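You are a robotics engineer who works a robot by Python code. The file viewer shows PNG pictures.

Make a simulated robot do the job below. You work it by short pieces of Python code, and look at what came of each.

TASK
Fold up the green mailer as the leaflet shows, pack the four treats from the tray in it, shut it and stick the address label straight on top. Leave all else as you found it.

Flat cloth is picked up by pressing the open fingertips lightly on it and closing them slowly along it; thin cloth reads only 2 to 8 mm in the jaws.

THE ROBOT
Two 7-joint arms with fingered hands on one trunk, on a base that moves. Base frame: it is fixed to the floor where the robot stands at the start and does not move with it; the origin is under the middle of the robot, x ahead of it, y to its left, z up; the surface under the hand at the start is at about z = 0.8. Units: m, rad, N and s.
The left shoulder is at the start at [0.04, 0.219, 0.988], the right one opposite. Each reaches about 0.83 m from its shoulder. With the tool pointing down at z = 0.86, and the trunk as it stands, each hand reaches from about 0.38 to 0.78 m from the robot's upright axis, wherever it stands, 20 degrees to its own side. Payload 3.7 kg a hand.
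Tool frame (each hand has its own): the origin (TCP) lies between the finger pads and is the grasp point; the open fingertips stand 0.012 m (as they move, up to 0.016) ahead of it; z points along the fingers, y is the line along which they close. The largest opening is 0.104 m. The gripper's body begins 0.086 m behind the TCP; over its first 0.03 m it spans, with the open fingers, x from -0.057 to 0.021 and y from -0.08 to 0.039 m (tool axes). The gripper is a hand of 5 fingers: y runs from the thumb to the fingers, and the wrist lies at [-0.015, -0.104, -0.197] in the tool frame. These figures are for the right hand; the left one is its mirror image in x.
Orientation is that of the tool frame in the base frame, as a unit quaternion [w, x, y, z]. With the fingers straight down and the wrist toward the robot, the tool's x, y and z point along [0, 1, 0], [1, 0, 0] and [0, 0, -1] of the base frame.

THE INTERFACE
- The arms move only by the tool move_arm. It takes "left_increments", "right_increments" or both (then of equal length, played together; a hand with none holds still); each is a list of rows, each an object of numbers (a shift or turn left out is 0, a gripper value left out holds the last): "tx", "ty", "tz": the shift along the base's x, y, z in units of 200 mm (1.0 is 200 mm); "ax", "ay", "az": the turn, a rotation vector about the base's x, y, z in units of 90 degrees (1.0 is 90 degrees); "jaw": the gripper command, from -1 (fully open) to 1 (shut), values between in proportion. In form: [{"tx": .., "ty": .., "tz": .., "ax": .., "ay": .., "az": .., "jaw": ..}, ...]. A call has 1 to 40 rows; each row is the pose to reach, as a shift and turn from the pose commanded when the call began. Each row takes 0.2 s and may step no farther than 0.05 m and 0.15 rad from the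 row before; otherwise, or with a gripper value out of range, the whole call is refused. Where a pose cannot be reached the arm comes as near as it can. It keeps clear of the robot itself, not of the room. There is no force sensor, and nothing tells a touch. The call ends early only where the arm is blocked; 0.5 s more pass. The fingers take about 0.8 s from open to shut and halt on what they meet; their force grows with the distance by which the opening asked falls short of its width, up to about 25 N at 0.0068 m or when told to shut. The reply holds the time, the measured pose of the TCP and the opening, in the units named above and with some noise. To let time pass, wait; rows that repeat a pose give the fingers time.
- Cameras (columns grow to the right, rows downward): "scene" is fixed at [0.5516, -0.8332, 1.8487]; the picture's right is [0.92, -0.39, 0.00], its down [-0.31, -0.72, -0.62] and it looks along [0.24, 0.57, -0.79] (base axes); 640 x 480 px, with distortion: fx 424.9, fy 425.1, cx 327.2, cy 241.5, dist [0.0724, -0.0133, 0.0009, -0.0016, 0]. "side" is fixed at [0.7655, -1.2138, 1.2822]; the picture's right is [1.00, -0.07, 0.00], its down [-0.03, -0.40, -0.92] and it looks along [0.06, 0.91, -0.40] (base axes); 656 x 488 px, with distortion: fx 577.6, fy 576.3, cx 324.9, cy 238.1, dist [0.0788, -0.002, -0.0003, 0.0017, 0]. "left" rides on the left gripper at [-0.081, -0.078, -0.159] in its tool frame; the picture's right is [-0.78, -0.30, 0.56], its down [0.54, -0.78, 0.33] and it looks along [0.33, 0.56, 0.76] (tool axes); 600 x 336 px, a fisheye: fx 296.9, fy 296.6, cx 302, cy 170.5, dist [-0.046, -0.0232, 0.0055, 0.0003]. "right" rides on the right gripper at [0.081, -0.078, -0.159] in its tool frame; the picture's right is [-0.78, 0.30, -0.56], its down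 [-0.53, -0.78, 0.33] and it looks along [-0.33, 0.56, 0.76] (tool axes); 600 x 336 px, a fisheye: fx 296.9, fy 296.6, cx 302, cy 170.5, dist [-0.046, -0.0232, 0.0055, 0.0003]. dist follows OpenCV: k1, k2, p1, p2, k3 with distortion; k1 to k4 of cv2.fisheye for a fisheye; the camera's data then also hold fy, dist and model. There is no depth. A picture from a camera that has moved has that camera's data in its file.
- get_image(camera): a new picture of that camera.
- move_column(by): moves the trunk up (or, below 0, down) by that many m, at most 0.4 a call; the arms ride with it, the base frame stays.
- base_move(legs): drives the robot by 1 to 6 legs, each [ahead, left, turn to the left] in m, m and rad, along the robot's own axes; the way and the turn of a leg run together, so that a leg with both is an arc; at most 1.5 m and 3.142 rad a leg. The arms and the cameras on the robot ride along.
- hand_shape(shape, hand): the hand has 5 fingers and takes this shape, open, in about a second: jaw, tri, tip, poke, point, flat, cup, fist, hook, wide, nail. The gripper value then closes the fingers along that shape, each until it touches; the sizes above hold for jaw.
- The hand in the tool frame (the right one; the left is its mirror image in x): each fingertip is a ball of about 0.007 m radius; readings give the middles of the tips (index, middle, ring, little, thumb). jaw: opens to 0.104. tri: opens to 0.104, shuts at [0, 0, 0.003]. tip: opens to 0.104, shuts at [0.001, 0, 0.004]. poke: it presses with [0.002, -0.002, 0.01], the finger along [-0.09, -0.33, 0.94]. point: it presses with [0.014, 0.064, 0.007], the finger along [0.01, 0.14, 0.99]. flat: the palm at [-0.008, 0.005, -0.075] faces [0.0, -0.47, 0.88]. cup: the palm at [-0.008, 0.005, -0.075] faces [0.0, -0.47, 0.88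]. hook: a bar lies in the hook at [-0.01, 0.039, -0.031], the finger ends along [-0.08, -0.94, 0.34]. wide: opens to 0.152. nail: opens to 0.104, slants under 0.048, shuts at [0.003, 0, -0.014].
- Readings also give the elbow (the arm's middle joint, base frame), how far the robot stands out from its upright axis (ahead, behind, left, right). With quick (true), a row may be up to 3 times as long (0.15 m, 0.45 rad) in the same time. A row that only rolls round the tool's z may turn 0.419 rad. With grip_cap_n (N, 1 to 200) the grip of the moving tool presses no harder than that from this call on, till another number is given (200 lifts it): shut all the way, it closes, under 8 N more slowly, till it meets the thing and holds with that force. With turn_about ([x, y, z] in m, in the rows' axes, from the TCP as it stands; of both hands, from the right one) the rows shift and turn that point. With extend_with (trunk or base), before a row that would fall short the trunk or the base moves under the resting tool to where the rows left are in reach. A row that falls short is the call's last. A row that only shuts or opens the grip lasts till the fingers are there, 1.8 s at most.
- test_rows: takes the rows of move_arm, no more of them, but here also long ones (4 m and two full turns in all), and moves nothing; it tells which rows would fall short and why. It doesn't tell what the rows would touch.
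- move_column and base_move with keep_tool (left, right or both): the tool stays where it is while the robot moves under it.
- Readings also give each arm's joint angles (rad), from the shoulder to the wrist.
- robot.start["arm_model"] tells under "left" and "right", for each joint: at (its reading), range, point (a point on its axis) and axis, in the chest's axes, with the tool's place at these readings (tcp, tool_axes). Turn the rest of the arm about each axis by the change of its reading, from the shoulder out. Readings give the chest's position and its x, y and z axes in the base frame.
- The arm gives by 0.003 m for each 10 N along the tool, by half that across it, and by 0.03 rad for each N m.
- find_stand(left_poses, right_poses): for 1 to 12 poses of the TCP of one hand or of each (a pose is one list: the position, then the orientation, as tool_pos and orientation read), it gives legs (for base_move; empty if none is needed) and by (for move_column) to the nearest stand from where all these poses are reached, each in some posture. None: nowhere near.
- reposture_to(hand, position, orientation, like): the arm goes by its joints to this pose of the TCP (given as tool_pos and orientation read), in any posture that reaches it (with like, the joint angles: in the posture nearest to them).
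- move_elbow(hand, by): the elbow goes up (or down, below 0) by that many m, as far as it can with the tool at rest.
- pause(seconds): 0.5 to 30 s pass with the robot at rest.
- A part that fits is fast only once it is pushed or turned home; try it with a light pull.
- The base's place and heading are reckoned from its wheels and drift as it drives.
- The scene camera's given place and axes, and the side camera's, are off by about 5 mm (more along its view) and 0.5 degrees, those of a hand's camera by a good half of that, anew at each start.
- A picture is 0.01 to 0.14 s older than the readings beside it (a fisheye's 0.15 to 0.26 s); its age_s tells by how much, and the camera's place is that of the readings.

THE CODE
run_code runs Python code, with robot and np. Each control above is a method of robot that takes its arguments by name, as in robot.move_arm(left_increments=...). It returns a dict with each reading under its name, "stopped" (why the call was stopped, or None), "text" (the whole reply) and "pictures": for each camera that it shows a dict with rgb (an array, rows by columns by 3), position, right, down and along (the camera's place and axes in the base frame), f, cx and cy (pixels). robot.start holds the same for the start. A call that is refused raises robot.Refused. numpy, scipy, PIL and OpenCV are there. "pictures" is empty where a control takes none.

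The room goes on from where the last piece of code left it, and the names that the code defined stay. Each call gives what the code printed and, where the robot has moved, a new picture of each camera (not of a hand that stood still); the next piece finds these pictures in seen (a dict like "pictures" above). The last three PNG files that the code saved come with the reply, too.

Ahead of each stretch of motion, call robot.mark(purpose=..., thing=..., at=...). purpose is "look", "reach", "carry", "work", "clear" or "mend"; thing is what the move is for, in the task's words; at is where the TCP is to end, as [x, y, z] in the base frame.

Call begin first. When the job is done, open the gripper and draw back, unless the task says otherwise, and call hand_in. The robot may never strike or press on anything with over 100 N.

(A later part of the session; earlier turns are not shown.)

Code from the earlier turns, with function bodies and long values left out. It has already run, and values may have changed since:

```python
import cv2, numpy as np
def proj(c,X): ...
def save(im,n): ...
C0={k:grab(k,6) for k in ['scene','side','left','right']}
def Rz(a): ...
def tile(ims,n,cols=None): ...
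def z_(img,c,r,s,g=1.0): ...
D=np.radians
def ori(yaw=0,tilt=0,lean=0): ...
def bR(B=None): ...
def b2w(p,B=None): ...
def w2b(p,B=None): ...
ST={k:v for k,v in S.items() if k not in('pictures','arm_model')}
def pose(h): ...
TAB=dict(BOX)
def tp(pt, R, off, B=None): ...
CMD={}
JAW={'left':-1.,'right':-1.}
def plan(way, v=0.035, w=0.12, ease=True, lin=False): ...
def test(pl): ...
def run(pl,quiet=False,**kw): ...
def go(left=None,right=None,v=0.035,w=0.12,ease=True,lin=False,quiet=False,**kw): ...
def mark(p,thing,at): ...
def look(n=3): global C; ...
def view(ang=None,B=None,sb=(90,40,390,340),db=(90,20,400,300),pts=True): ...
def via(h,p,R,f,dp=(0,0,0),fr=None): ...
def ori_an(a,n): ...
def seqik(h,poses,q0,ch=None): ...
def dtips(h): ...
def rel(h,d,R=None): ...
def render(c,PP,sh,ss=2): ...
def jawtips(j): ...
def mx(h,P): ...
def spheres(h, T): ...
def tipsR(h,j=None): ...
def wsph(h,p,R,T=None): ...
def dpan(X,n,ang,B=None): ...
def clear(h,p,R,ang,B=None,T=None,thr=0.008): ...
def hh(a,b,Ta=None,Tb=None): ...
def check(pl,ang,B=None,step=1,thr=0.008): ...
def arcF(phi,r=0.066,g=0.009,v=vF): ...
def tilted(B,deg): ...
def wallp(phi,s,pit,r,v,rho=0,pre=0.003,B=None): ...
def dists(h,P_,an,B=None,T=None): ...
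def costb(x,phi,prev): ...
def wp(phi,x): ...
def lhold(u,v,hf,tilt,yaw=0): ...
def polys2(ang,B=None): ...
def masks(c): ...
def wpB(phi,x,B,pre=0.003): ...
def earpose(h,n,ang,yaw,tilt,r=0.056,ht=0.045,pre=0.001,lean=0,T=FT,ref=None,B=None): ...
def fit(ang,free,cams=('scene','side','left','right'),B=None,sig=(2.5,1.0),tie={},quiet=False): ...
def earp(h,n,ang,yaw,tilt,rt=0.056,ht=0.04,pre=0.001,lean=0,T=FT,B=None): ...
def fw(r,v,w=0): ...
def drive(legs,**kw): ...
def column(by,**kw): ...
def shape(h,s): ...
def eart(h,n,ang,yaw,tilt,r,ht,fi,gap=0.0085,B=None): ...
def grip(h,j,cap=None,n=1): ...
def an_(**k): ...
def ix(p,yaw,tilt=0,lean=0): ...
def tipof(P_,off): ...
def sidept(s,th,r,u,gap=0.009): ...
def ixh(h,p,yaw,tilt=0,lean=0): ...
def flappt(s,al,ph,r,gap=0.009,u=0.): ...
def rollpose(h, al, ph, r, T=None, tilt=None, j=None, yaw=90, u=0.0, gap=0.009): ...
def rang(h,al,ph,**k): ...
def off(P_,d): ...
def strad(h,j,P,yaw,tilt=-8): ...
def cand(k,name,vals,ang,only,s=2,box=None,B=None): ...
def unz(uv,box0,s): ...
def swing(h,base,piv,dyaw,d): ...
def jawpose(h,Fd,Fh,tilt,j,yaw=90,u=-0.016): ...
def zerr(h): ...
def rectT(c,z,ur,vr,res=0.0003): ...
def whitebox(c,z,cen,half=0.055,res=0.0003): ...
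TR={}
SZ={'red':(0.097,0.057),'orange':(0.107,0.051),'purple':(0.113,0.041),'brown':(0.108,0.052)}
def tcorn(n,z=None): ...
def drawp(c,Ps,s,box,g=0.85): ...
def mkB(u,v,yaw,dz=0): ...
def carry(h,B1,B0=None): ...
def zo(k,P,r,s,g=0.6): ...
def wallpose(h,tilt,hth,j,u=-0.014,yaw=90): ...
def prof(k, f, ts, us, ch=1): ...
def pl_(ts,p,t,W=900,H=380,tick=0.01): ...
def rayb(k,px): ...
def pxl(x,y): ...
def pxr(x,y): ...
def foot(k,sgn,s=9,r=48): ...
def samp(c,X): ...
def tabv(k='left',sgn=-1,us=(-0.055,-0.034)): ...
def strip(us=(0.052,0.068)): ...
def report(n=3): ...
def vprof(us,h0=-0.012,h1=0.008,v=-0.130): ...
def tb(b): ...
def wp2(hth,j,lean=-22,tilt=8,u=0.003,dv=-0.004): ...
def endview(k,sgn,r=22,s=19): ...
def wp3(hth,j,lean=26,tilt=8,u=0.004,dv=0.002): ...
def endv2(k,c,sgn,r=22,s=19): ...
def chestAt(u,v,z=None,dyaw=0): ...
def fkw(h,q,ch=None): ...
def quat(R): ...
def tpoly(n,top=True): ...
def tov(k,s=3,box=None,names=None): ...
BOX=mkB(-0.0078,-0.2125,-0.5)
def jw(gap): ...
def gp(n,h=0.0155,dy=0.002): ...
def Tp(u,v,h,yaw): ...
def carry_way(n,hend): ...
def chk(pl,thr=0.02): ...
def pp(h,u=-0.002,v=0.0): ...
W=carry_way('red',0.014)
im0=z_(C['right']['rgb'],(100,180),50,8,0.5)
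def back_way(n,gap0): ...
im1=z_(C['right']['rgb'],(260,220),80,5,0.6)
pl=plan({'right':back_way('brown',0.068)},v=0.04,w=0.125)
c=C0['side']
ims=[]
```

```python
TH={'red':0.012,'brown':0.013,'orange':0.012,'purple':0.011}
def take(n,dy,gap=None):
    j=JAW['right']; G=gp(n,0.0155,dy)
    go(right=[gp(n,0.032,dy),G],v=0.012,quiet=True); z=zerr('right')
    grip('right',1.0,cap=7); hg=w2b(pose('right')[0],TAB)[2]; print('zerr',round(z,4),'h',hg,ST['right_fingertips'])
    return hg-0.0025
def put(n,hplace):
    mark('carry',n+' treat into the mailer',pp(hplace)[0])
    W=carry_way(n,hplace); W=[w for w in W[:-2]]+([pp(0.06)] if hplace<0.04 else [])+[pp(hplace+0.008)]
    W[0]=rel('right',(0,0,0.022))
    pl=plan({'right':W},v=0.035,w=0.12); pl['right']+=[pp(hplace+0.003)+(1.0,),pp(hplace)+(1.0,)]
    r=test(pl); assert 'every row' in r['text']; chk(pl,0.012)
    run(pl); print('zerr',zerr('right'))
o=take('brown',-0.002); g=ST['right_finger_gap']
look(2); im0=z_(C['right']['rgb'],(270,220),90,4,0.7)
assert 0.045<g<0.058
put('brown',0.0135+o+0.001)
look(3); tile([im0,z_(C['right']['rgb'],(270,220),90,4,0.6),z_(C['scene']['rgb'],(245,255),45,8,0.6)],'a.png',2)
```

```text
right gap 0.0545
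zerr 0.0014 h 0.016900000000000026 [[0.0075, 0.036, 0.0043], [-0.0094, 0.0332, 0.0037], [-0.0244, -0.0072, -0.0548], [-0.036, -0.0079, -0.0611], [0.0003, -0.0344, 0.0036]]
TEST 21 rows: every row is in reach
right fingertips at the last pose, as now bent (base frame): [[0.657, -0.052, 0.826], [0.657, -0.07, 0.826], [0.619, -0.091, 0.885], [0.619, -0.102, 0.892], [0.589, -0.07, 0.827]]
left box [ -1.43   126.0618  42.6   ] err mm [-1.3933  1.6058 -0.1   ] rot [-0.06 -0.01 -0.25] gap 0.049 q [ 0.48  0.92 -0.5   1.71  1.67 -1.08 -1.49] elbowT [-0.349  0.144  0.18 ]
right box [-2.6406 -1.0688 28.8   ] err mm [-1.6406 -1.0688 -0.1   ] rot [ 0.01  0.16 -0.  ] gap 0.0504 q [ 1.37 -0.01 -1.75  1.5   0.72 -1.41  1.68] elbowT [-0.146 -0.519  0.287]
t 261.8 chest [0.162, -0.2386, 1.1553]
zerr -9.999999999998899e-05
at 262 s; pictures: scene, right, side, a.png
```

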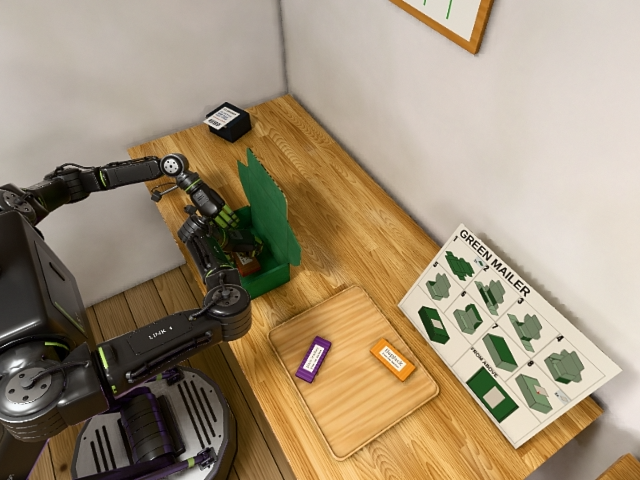

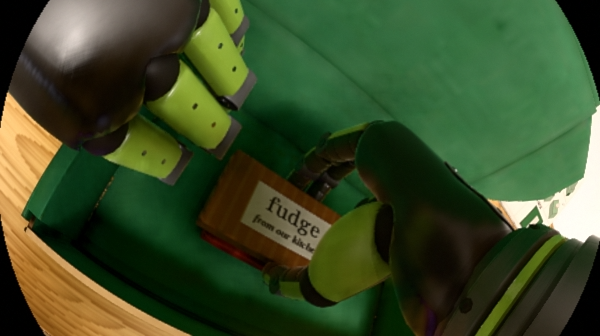

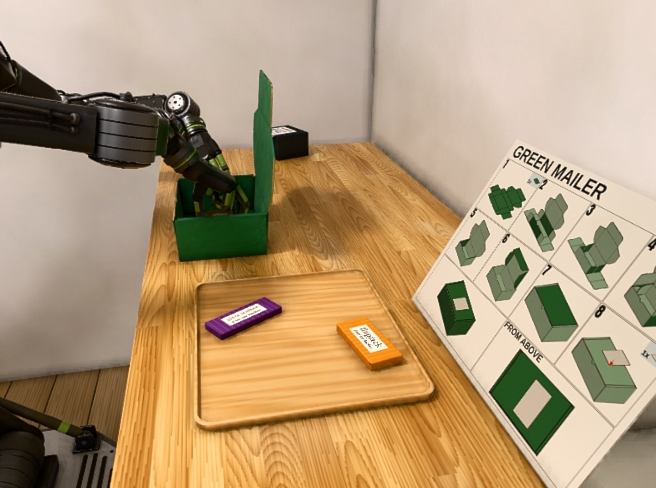

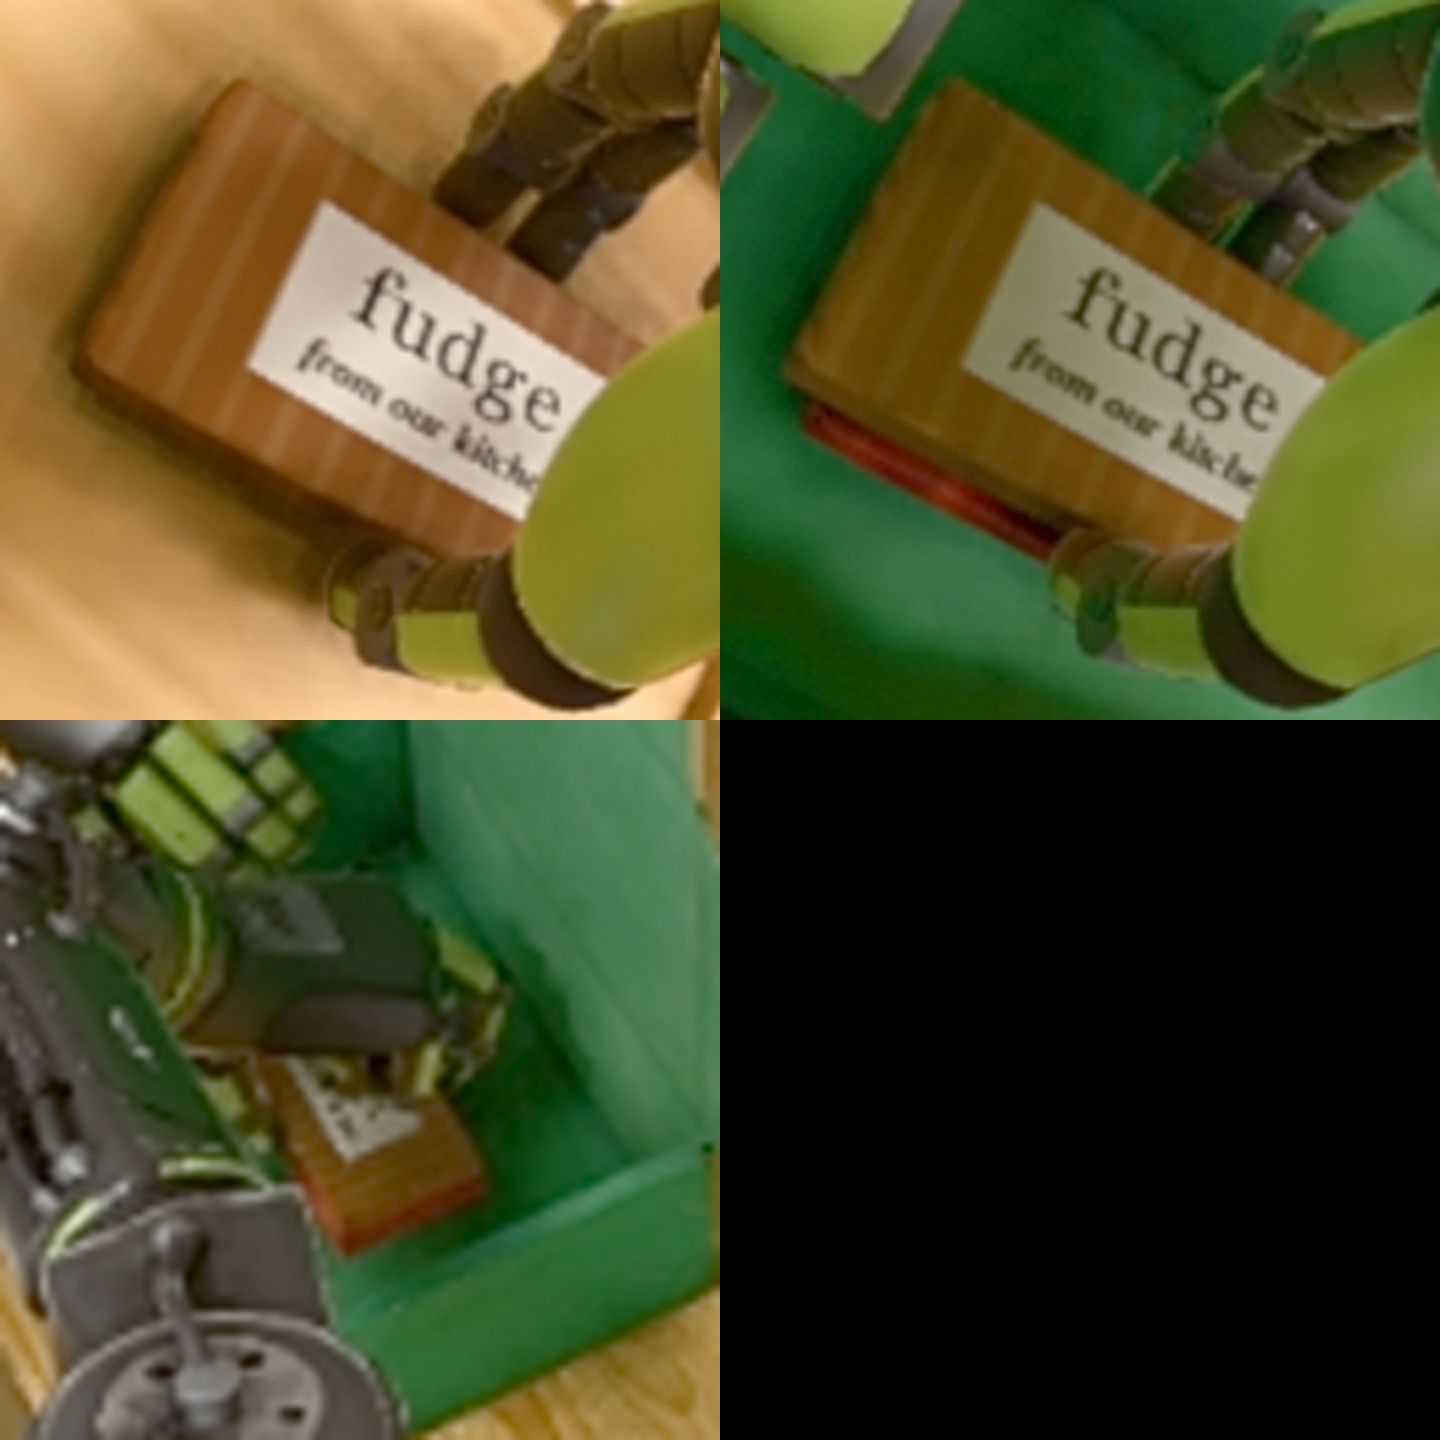

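```python
def back_way(n,gap0,dy=0.002):
    t=TR[n]; y=t['ang']-90; c=t['c']; d=np.array([0.0,-0.42])-c; j0=jw(gap0); j1=jw(SZ[n][1]+0.015); h0=w2b(CMD['right'][0])[2]
    return [pp(max(0.06,h0+0.025))+(j0,),pp(0.105,-0.004,-0.014)+(j0,),pp(0.122,-0.006,-0.09)+(j0,),Tp(-0.012,-0.42,0.12,y*0.3)+(j0,),Tp(*(c+d*[0.5,0.28]),0.085,y*0.8)+(j1,),gp(n,0.042,dy)+(j1,)]
mark('clear','brown treat in the mailer',pp(0.06)[0])
grip('right',jw(0.064))
pl=plan({'right':back_way('orange',0.064)},v=0.04,w=0.125); r=test(pl); print(len(pl['right']),r['text'][:60]); chk(pl,0.012); assert 'every row' in r['text']
mark('reach','orange treat on the tray',gp('orange')[0])
run(pl)
def tpoly(n,top=True):
    t=TR[n]; L,W=SZ[n]; R=Rz(D(t['ang'])); z=(t['z'] if top else 0.8038)-TAB['z']
    return np.array([b2w(np.r_[t['c'],z]+R@np.array([a*L/2,b*W/2,0]),TAB) for a,b in((1,1),(1,-1),(-1,-1),(-1,1))])
look(3); tile([tov('right',3,(150,100,420,336),['orange']),z_(C['scene']['rgb'],(245,255),60,6,0.6)],'a.png',2)
print(ST['right_fingertips'],(CMD['right'][1].T@(pose('right')[0]-CMD['right'][0]))*1000)
```

```text
right gap 0.0657
TEST 17 rows: every row is in reach
right fingertips at the last pose, as now bent (base frame): [[0.909, -0.488, 0.839], [0.915, -0.504, 0.839], [0.878, -0.536, 0.901], [0.88, -0.547, 0.907], [0.838, -0.524, 0.84]]
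17 every row is in reach
right fingertips at the last pose, as 
left box [ -1.6249 125.3821  42.6   ] err mm [-1.5882  0.9261 -0.1   ] rot [-0.01 -0.11  0.01] gap 0.049 q [ 0.47  0.92 -0.5   1.71  1.67 -1.08 -1.5 ] elbowT [-0.349  0.148  0.185]
right box [ 188.9376 -475.4522   41.    ] err mm [ 0.211  -0.1177 -1.    ] rot [-0.32 -0.17  0.02] gap 0.0669 q [ 1.35  0.75 -1.55  0.87  1.6  -0.72 -0.12] elbowT [-0.214 -0.741  0.299]
t 267.7 chest [0.1631, -0.242, 1.1568]
[[0.0091, 0.0403, 0.0039], [-0.0079, 0.0402, 0.0034], [-0.0249, -0.0069, -0.0553], [-0.0366, -0.0081, -0.0614], [-0.0005, -0.041, 0.003]] [-0.16   0.181  1.   ]
at 268 s; pictures: scene, right, side, a.png
```

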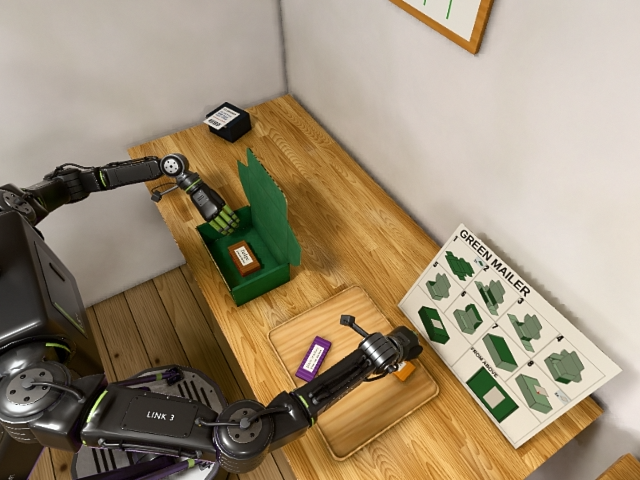

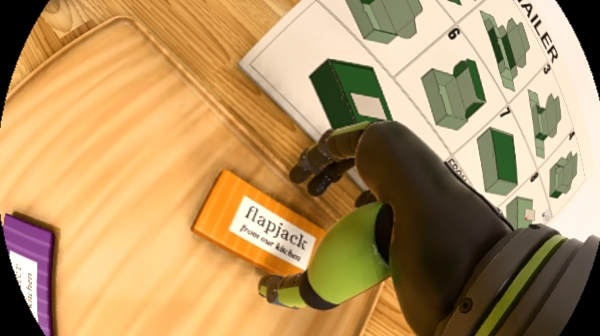

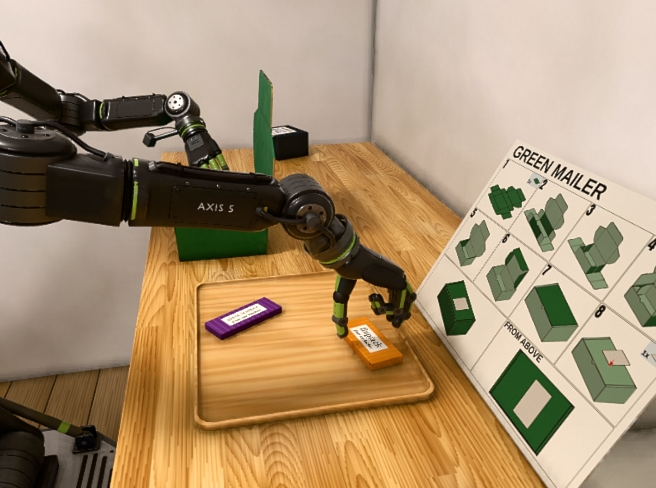

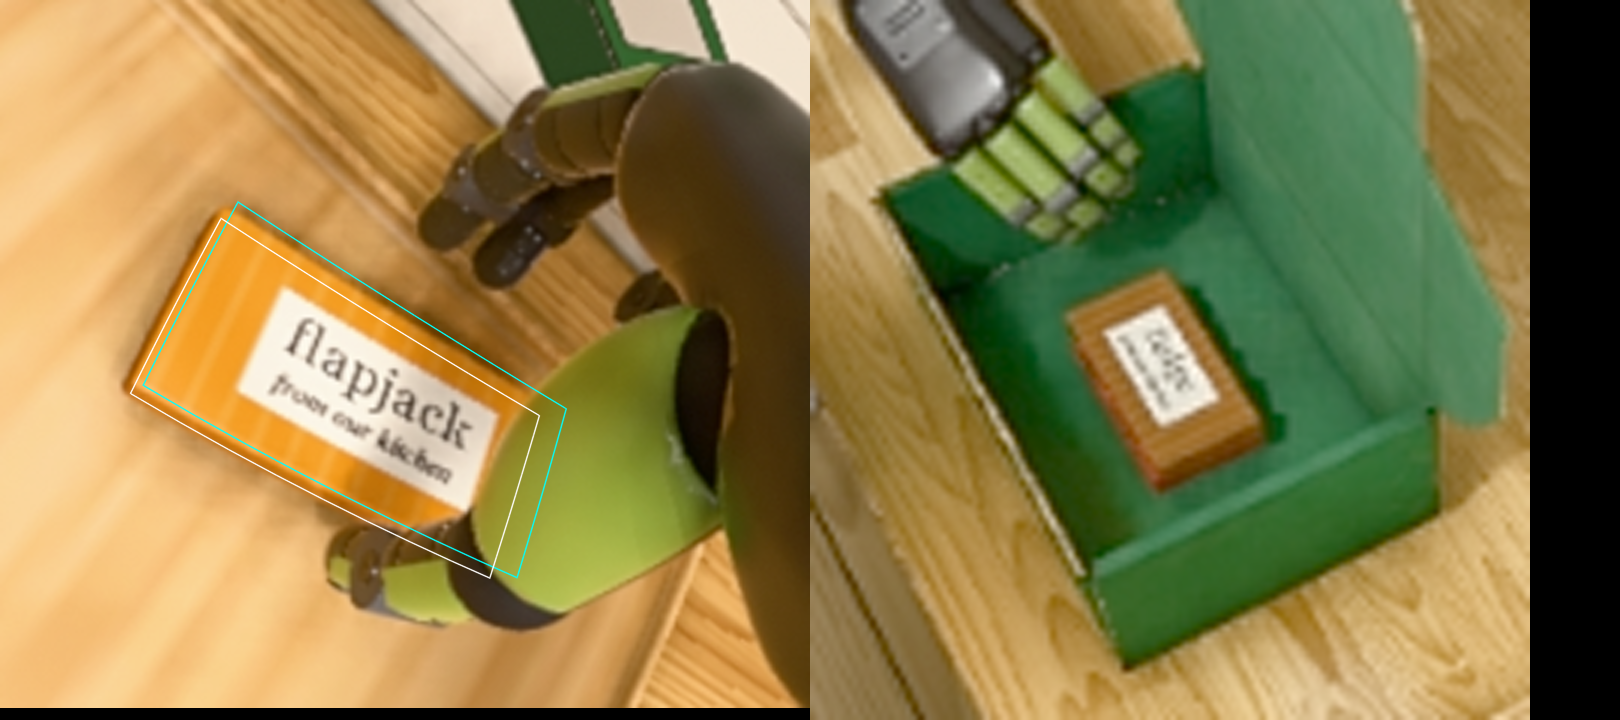

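```python
o=take('orange',-0.002); g=ST['right_finger_gap']
look(2); im0=z_(C['right']['rgb'],(270,220),90,4,0.7)
assert 0.044<g<0.057
put('orange',0.0263+o+0.001)
look(3); tile([im0,z_(C['right']['rgb'],(270,220),90,4,0.6),z_(C['scene']['rgb'],(245,255),45,8,0.6)],'a.png',2)
```

```text
right gap 0.0573
zerr 0.0 h 0.015199999999999991 [[0.0092, 0.0353, 0.0036], [-0.0084, 0.0331, 0.0038], [-0.0249, -0.0069, -0.0553], [-0.0366, -0.0081, -0.0614], [-0.0005, -0.0375, 0.0021]]
Traceback (most recent call last):
  File "code164", line 3, in <module>
    assert 0.044<g<0.057
           ^^^^^^^^^^^^^
AssertionError
at 270 s; pictures: scene, right, side
```

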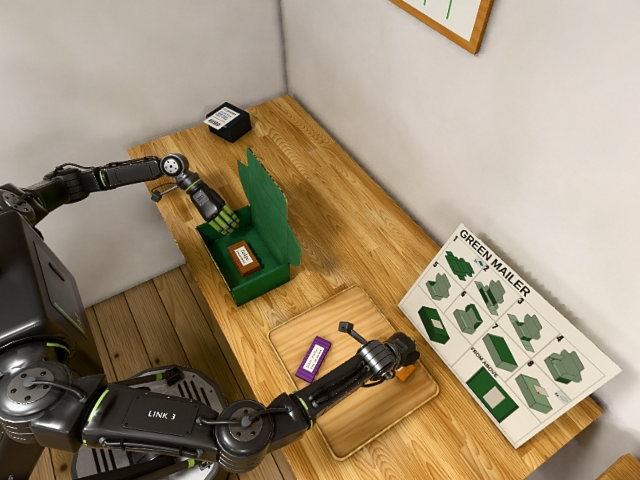

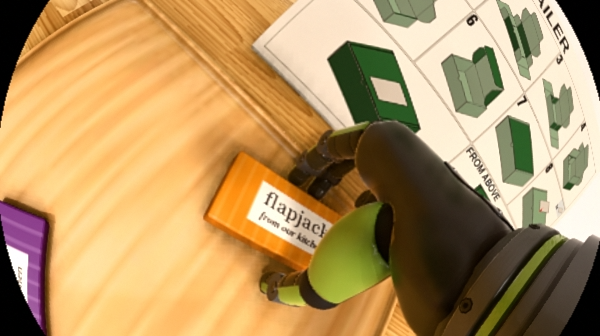

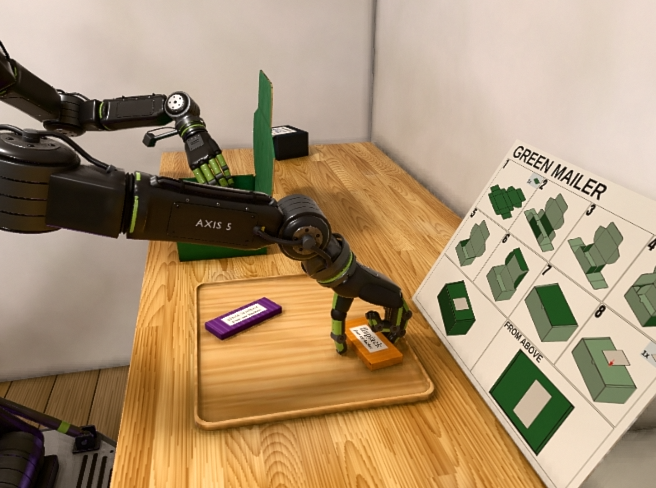

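```python
r=robot.get_image(camera='right'); print(r.get('right_finger_gap'),r.get('right_fingertips'),r.get('t'))
if r.get('right_finger_gap',1)>0.053:
    grip('right',1.0,cap=9)
print(ST['right_fingertips'])
look(2); save(z_(C['right']['rgb'],(270,220),90,4,0.7),'a.png')
```

```text
None None None
right gap 0.0462
[[0.0089, 0.0281, 0.004], [-0.009, 0.0292, 0.0039], [-0.0249, -0.0069, -0.0553], [-0.0366, -0.0081, -0.0614], [0.0006, -0.0363, 0.0027]]
at 271 s; pictures: scene, right, side, a.png
```

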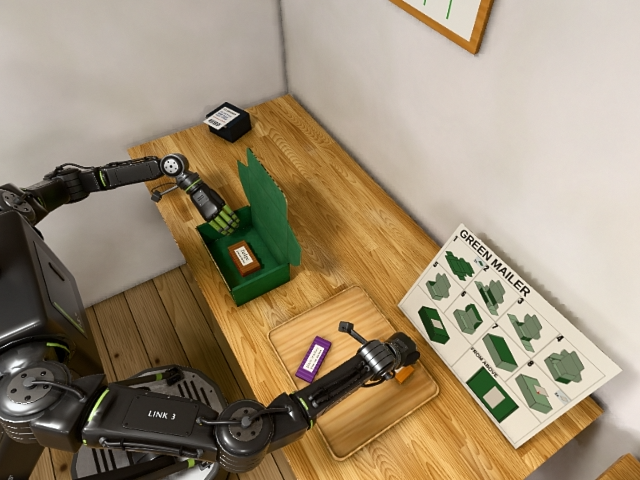

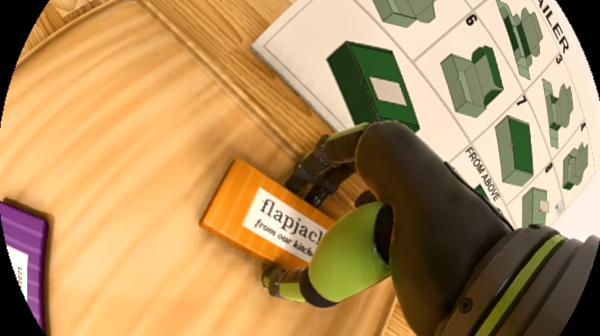

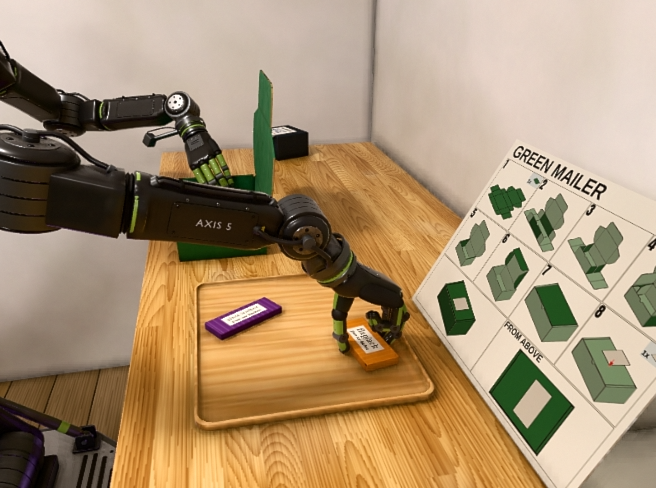

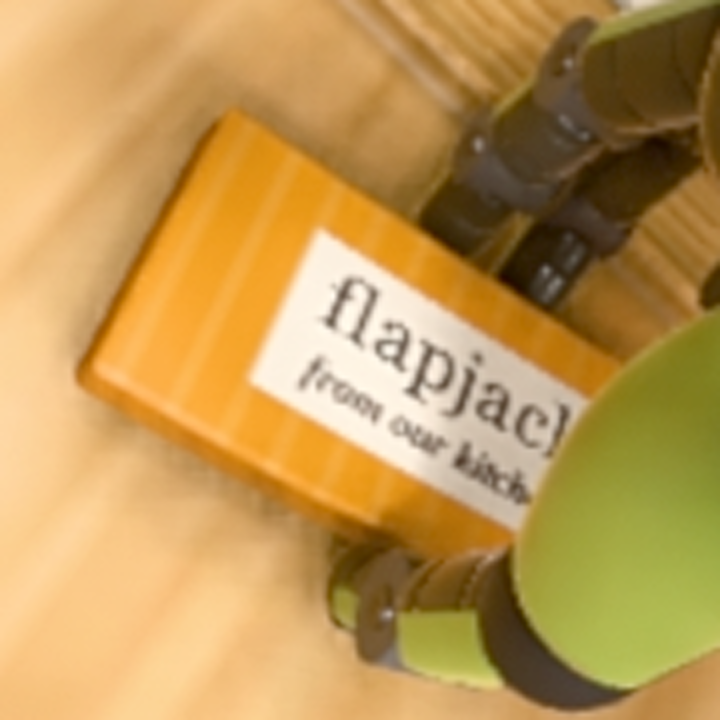

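```python
YO=-0.004
def pp(h,u=-0.002,v=0.0): return tp([u,v,h],ori(0),[0,YO,0],BOX)
put('orange',0.0263+o+0.001)
look(3); tile([z_(C['right']['rgb'],(270,220),90,4,0.6),z_(C['scene']['rgb'],(245,255),45,8,0.6)],'a.png',2)
```

```text
TEST 21 rows: every row is in reach
right fingertips at the last pose, as now bent (base frame): [[0.652, -0.052, 0.837], [0.655, -0.07, 0.837], [0.622, -0.09, 0.896], [0.623, -0.102, 0.902], [0.59, -0.07, 0.838]]
left box [ -2.9602 126.677   43.    ] err mm [-2.9235  2.221   0.3   ] rot [-0.01 -0.11  0.01] gap 0.049 q [ 0.48  0.93 -0.5   1.72  1.67 -1.08 -1.49] elbowT [-0.347  0.15   0.185]
right box [ 1.9168  1.2291 41.1   ] err mm [-0.0832  1.2291  1.1   ] rot [ 0.08 -0.09  0.16] gap 0.0417 q [ 1.41 -0.02 -1.76  1.5   0.76 -1.4   1.68] elbowT [-0.146 -0.512  0.299]
t 275.3 chest [0.1607, -0.2394, 1.1519]
zerr 0.0010999999999999899
at 275 s; pictures: scene, right, side, a.png
```

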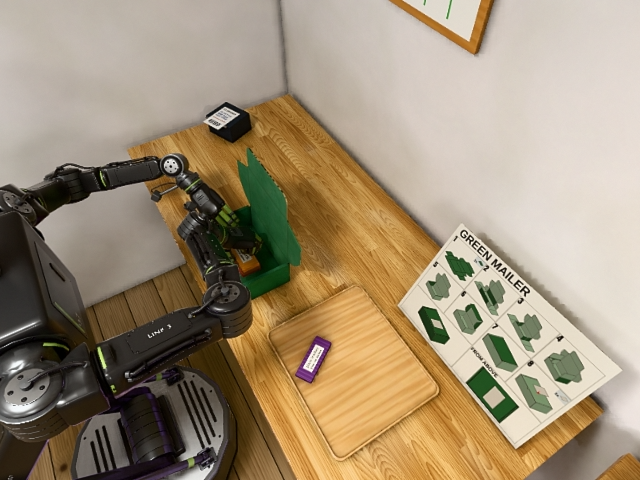

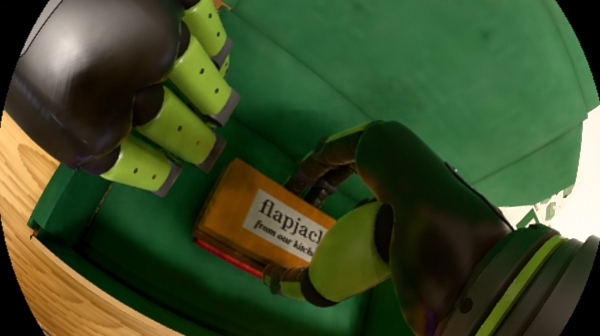

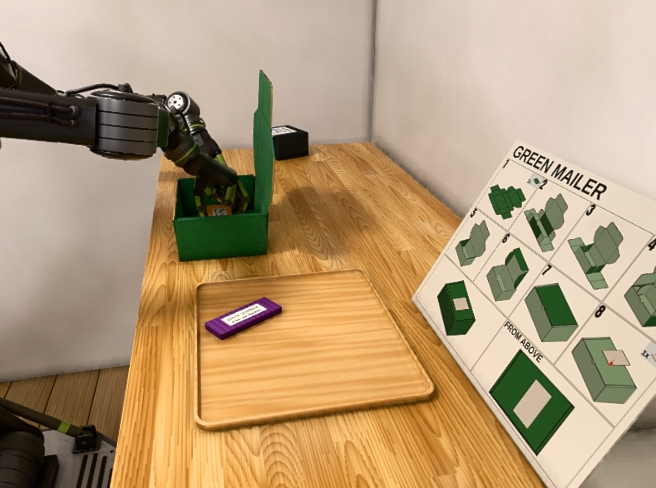

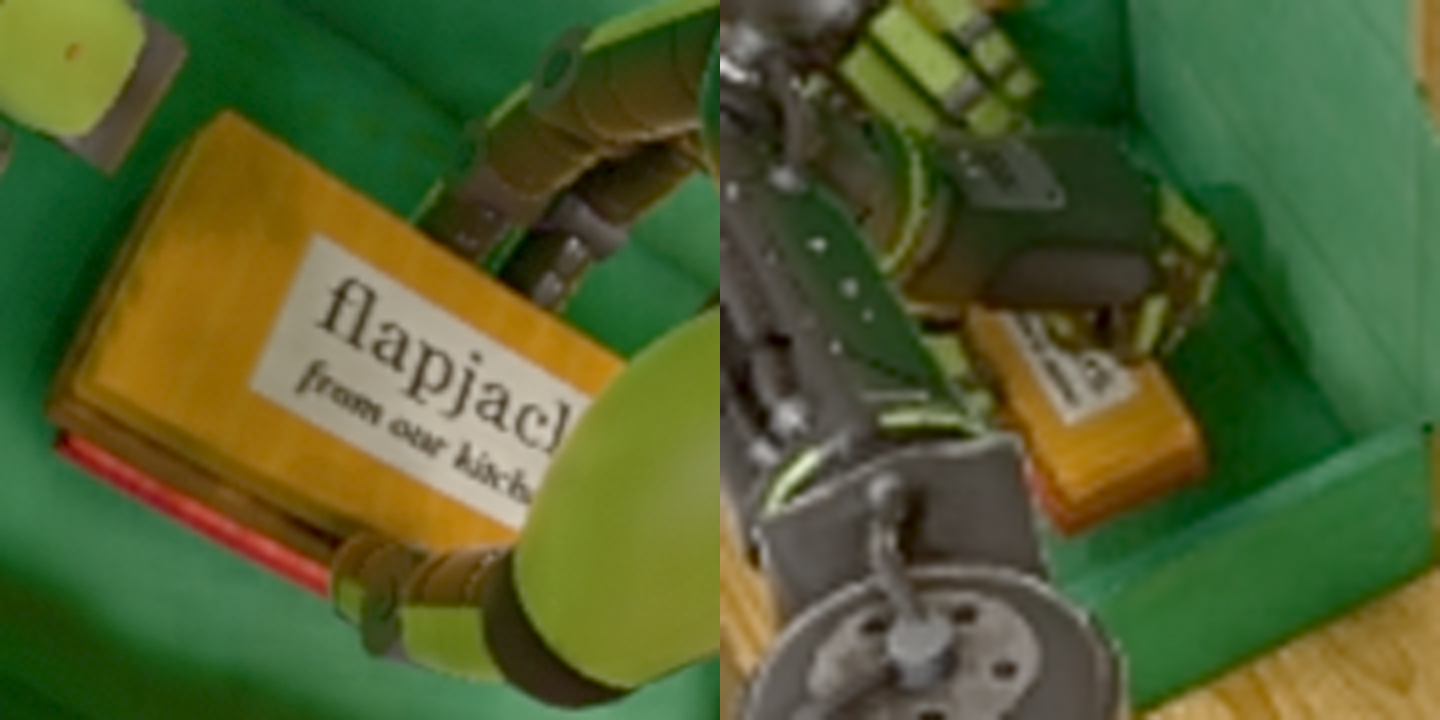

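```python
mark('clear','orange treat in the mailer',pp(0.07)[0])
grip('right',jw(0.066))
YO=-0.001
pl=plan({'right':back_way('purple',0.066,-0.001)},v=0.04,w=0.125); r=test(pl); print(len(pl['right']),r['text'][:60]); chk(pl,0.012); assert 'every row' in r['text']
mark('reach','purple treat on the tray',gp('purple')[0])
run(pl)
look(3); tile([tov('right',3,(150,100,420,336),['purple']),z_(C['scene']['rgb'],(245,255),60,6,0.6)],'a.png',2)
print(ST['right_fingertips'],(CMD['right'][1].T@(pose('right')[0]-CMD['right'][0]))*1000)
```

```text
right gap 0.0692
TEST 14 rows: every row is in reach
right fingertips at the last pose, as now bent (base frame): [[0.723, -0.455, 0.839], [0.71, -0.466, 0.839], [0.667, -0.441, 0.898], [0.658, -0.447, 0.905], [0.664, -0.399, 0.84]]
14 every row is in reach
right fingertips at the last pose, as 
left box [ -1.8471 124.5042  43.3   ] err mm [-1.8104  0.0482  0.6   ] rot [-0.01 -0.11  0.01] gap 0.049 q [ 0.48  0.93 -0.5   1.72  1.67 -1.09 -1.49] elbowT [-0.346  0.147  0.18 ]
right box [  15.9983 -372.5149   41.5   ] err mm [-0.923  -1.7107 -0.5   ] rot [-0.27  0.18  0.16] gap 0.0566 q [ 1.42  0.77 -1.74  1.82  0.84 -1.68  2.13] elbowT [-0.217 -0.744  0.31 ]
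t 281.0 chest [0.1623, -0.2412, 1.1514]
[[0.0083, 0.0353, 0.0036], [-0.0092, 0.0351, 0.0029], [-0.0252, -0.0071, -0.0559], [-0.0357, -0.0079, -0.0616], [0.0, -0.0361, 0.0029]] [-1.6971  0.9477  0.5   ]
at 281 s; pictures: scene, right, side, a.png
```

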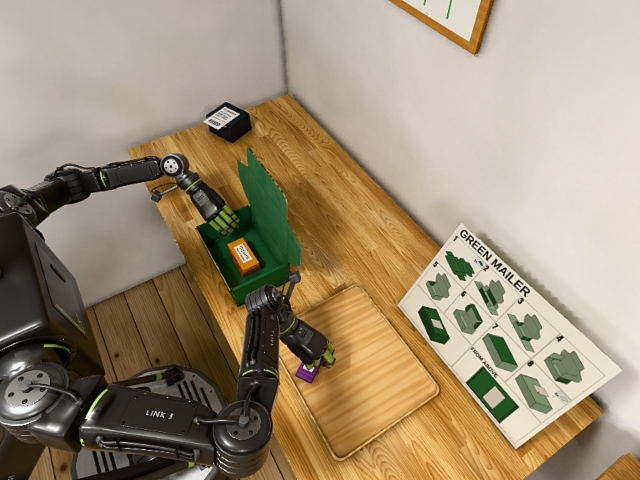

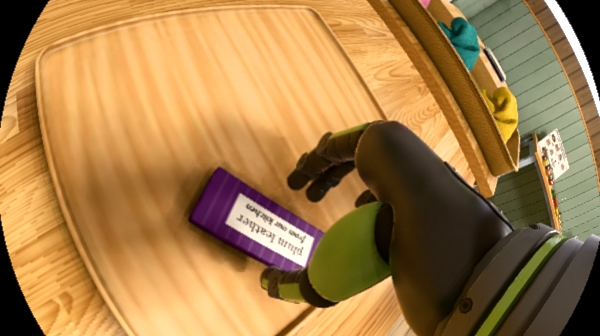

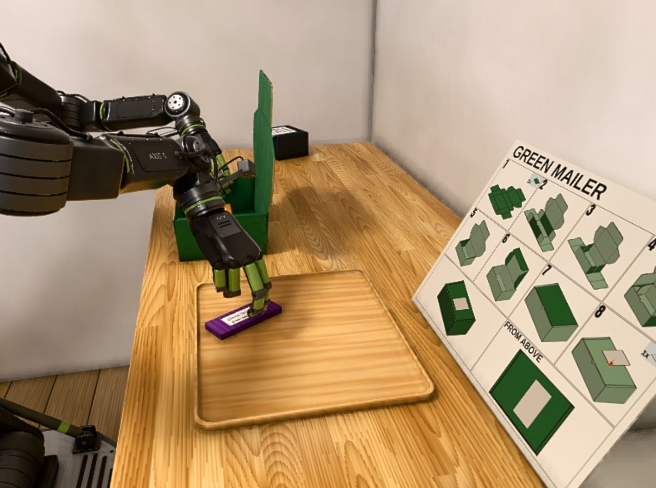

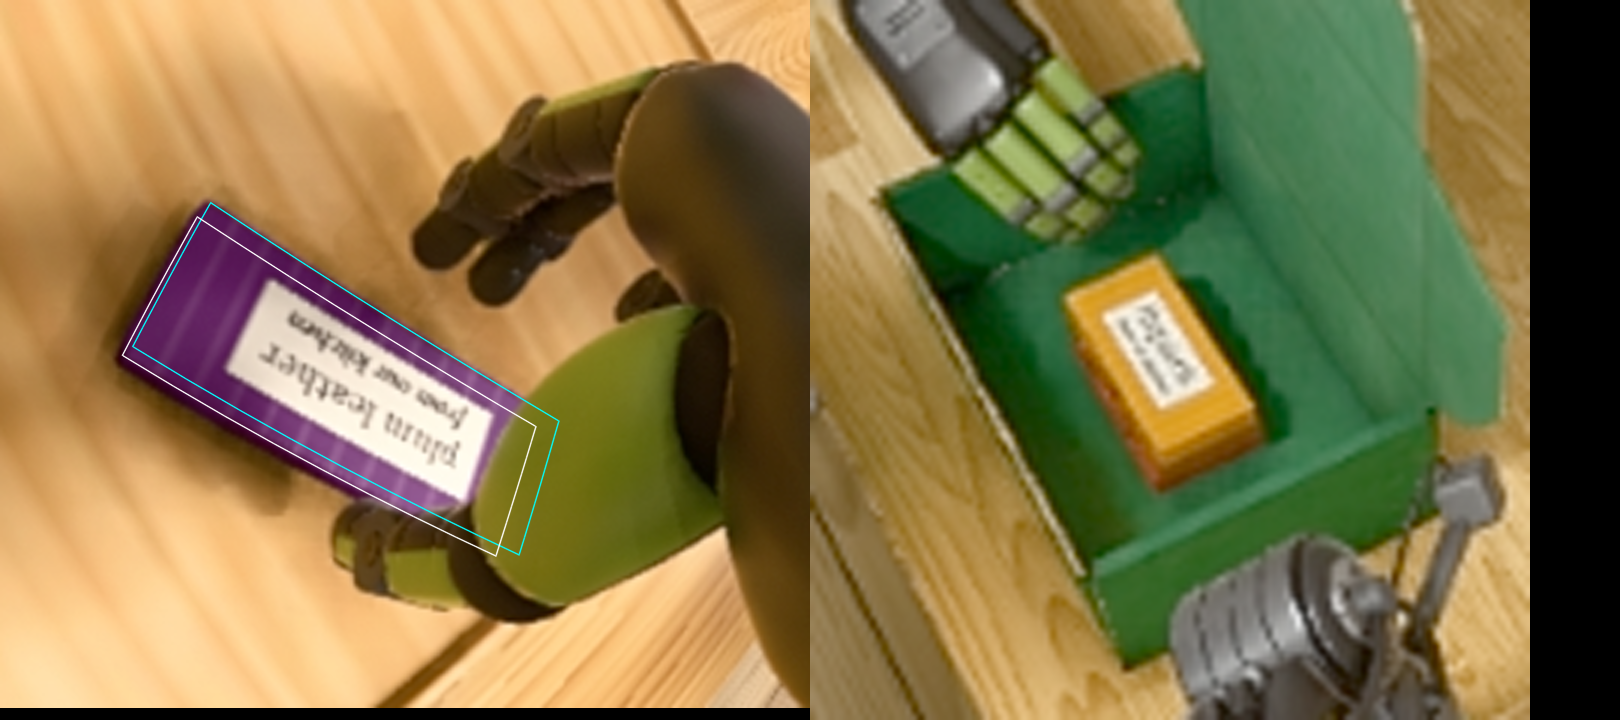

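```python
go(right=[gp('purple',0.032,-0.002),gp('purple',0.0148,-0.002)],v=0.012,quiet=True); print(zerr('right'))
grip('right',1.0,cap=8.5); T_=np.array(ST['right_fingertips']); d=T_[:2,1].mean()-T_[4,1]-0.014; print(T_,d)
o=w2b(pose('right')[0],TAB)[2]-0.0025
look(2); im0=z_(C['right']['rgb'],(270,220),90,4,0.7)
if d<0.045:
    YO=(T_[:2,1].mean()+T_[4,1])/2
    put('purple',0.0385+o+0.0005)
look(3); tile([im0,z_(C['right']['rgb'],(270,220),90,4,0.6),z_(C['scene']['rgb'],(245,255),45,8,0.6)],'a.png',2)
```

```text
0.0016999999999998128
right gap 0.0435
[[ 0.0081  0.0268  0.0041]
 [-0.0092  0.0271  0.0041]
 [-0.0252 -0.0071 -0.0559]
 [-0.0357 -0.0079 -0.0616]
 [-0.0004 -0.0316  0.0041]] 0.044550000000000006
TEST 17 rows: every row is in reach
right fingertips at the last pose, as now bent (base frame): [[0.65, -0.053, 0.85], [0.652, -0.07, 0.85], [0.62, -0.091, 0.91], [0.621, -0.102, 0.916], [0.592, -0.069, 0.85]]
left box [ -2.0758 125.0406  43.2   ] err mm [-2.0392  0.5846  0.5   ] rot [-0.01 -0.11  0.01] gap 0.049 q [ 0.48  0.93 -0.5   1.71  1.67 -1.08 -1.49] elbowT [-0.344  0.146  0.183]
right box [-0.7513  0.1844 53.9   ] err mm [-1.0763  0.1844  0.7   ] rot [-0.16  0.01 -0.  ] gap 0.0384 q [ 1.44 -0.02 -1.74  1.51  0.79 -1.42  1.67] elbowT [-0.137 -0.515  0.307]
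t 286.7 chest [0.1622, -0.239, 1.1534]
zerr 0.0007000000000000339
at 287 s; pictures: scene, right, side, a.png
```

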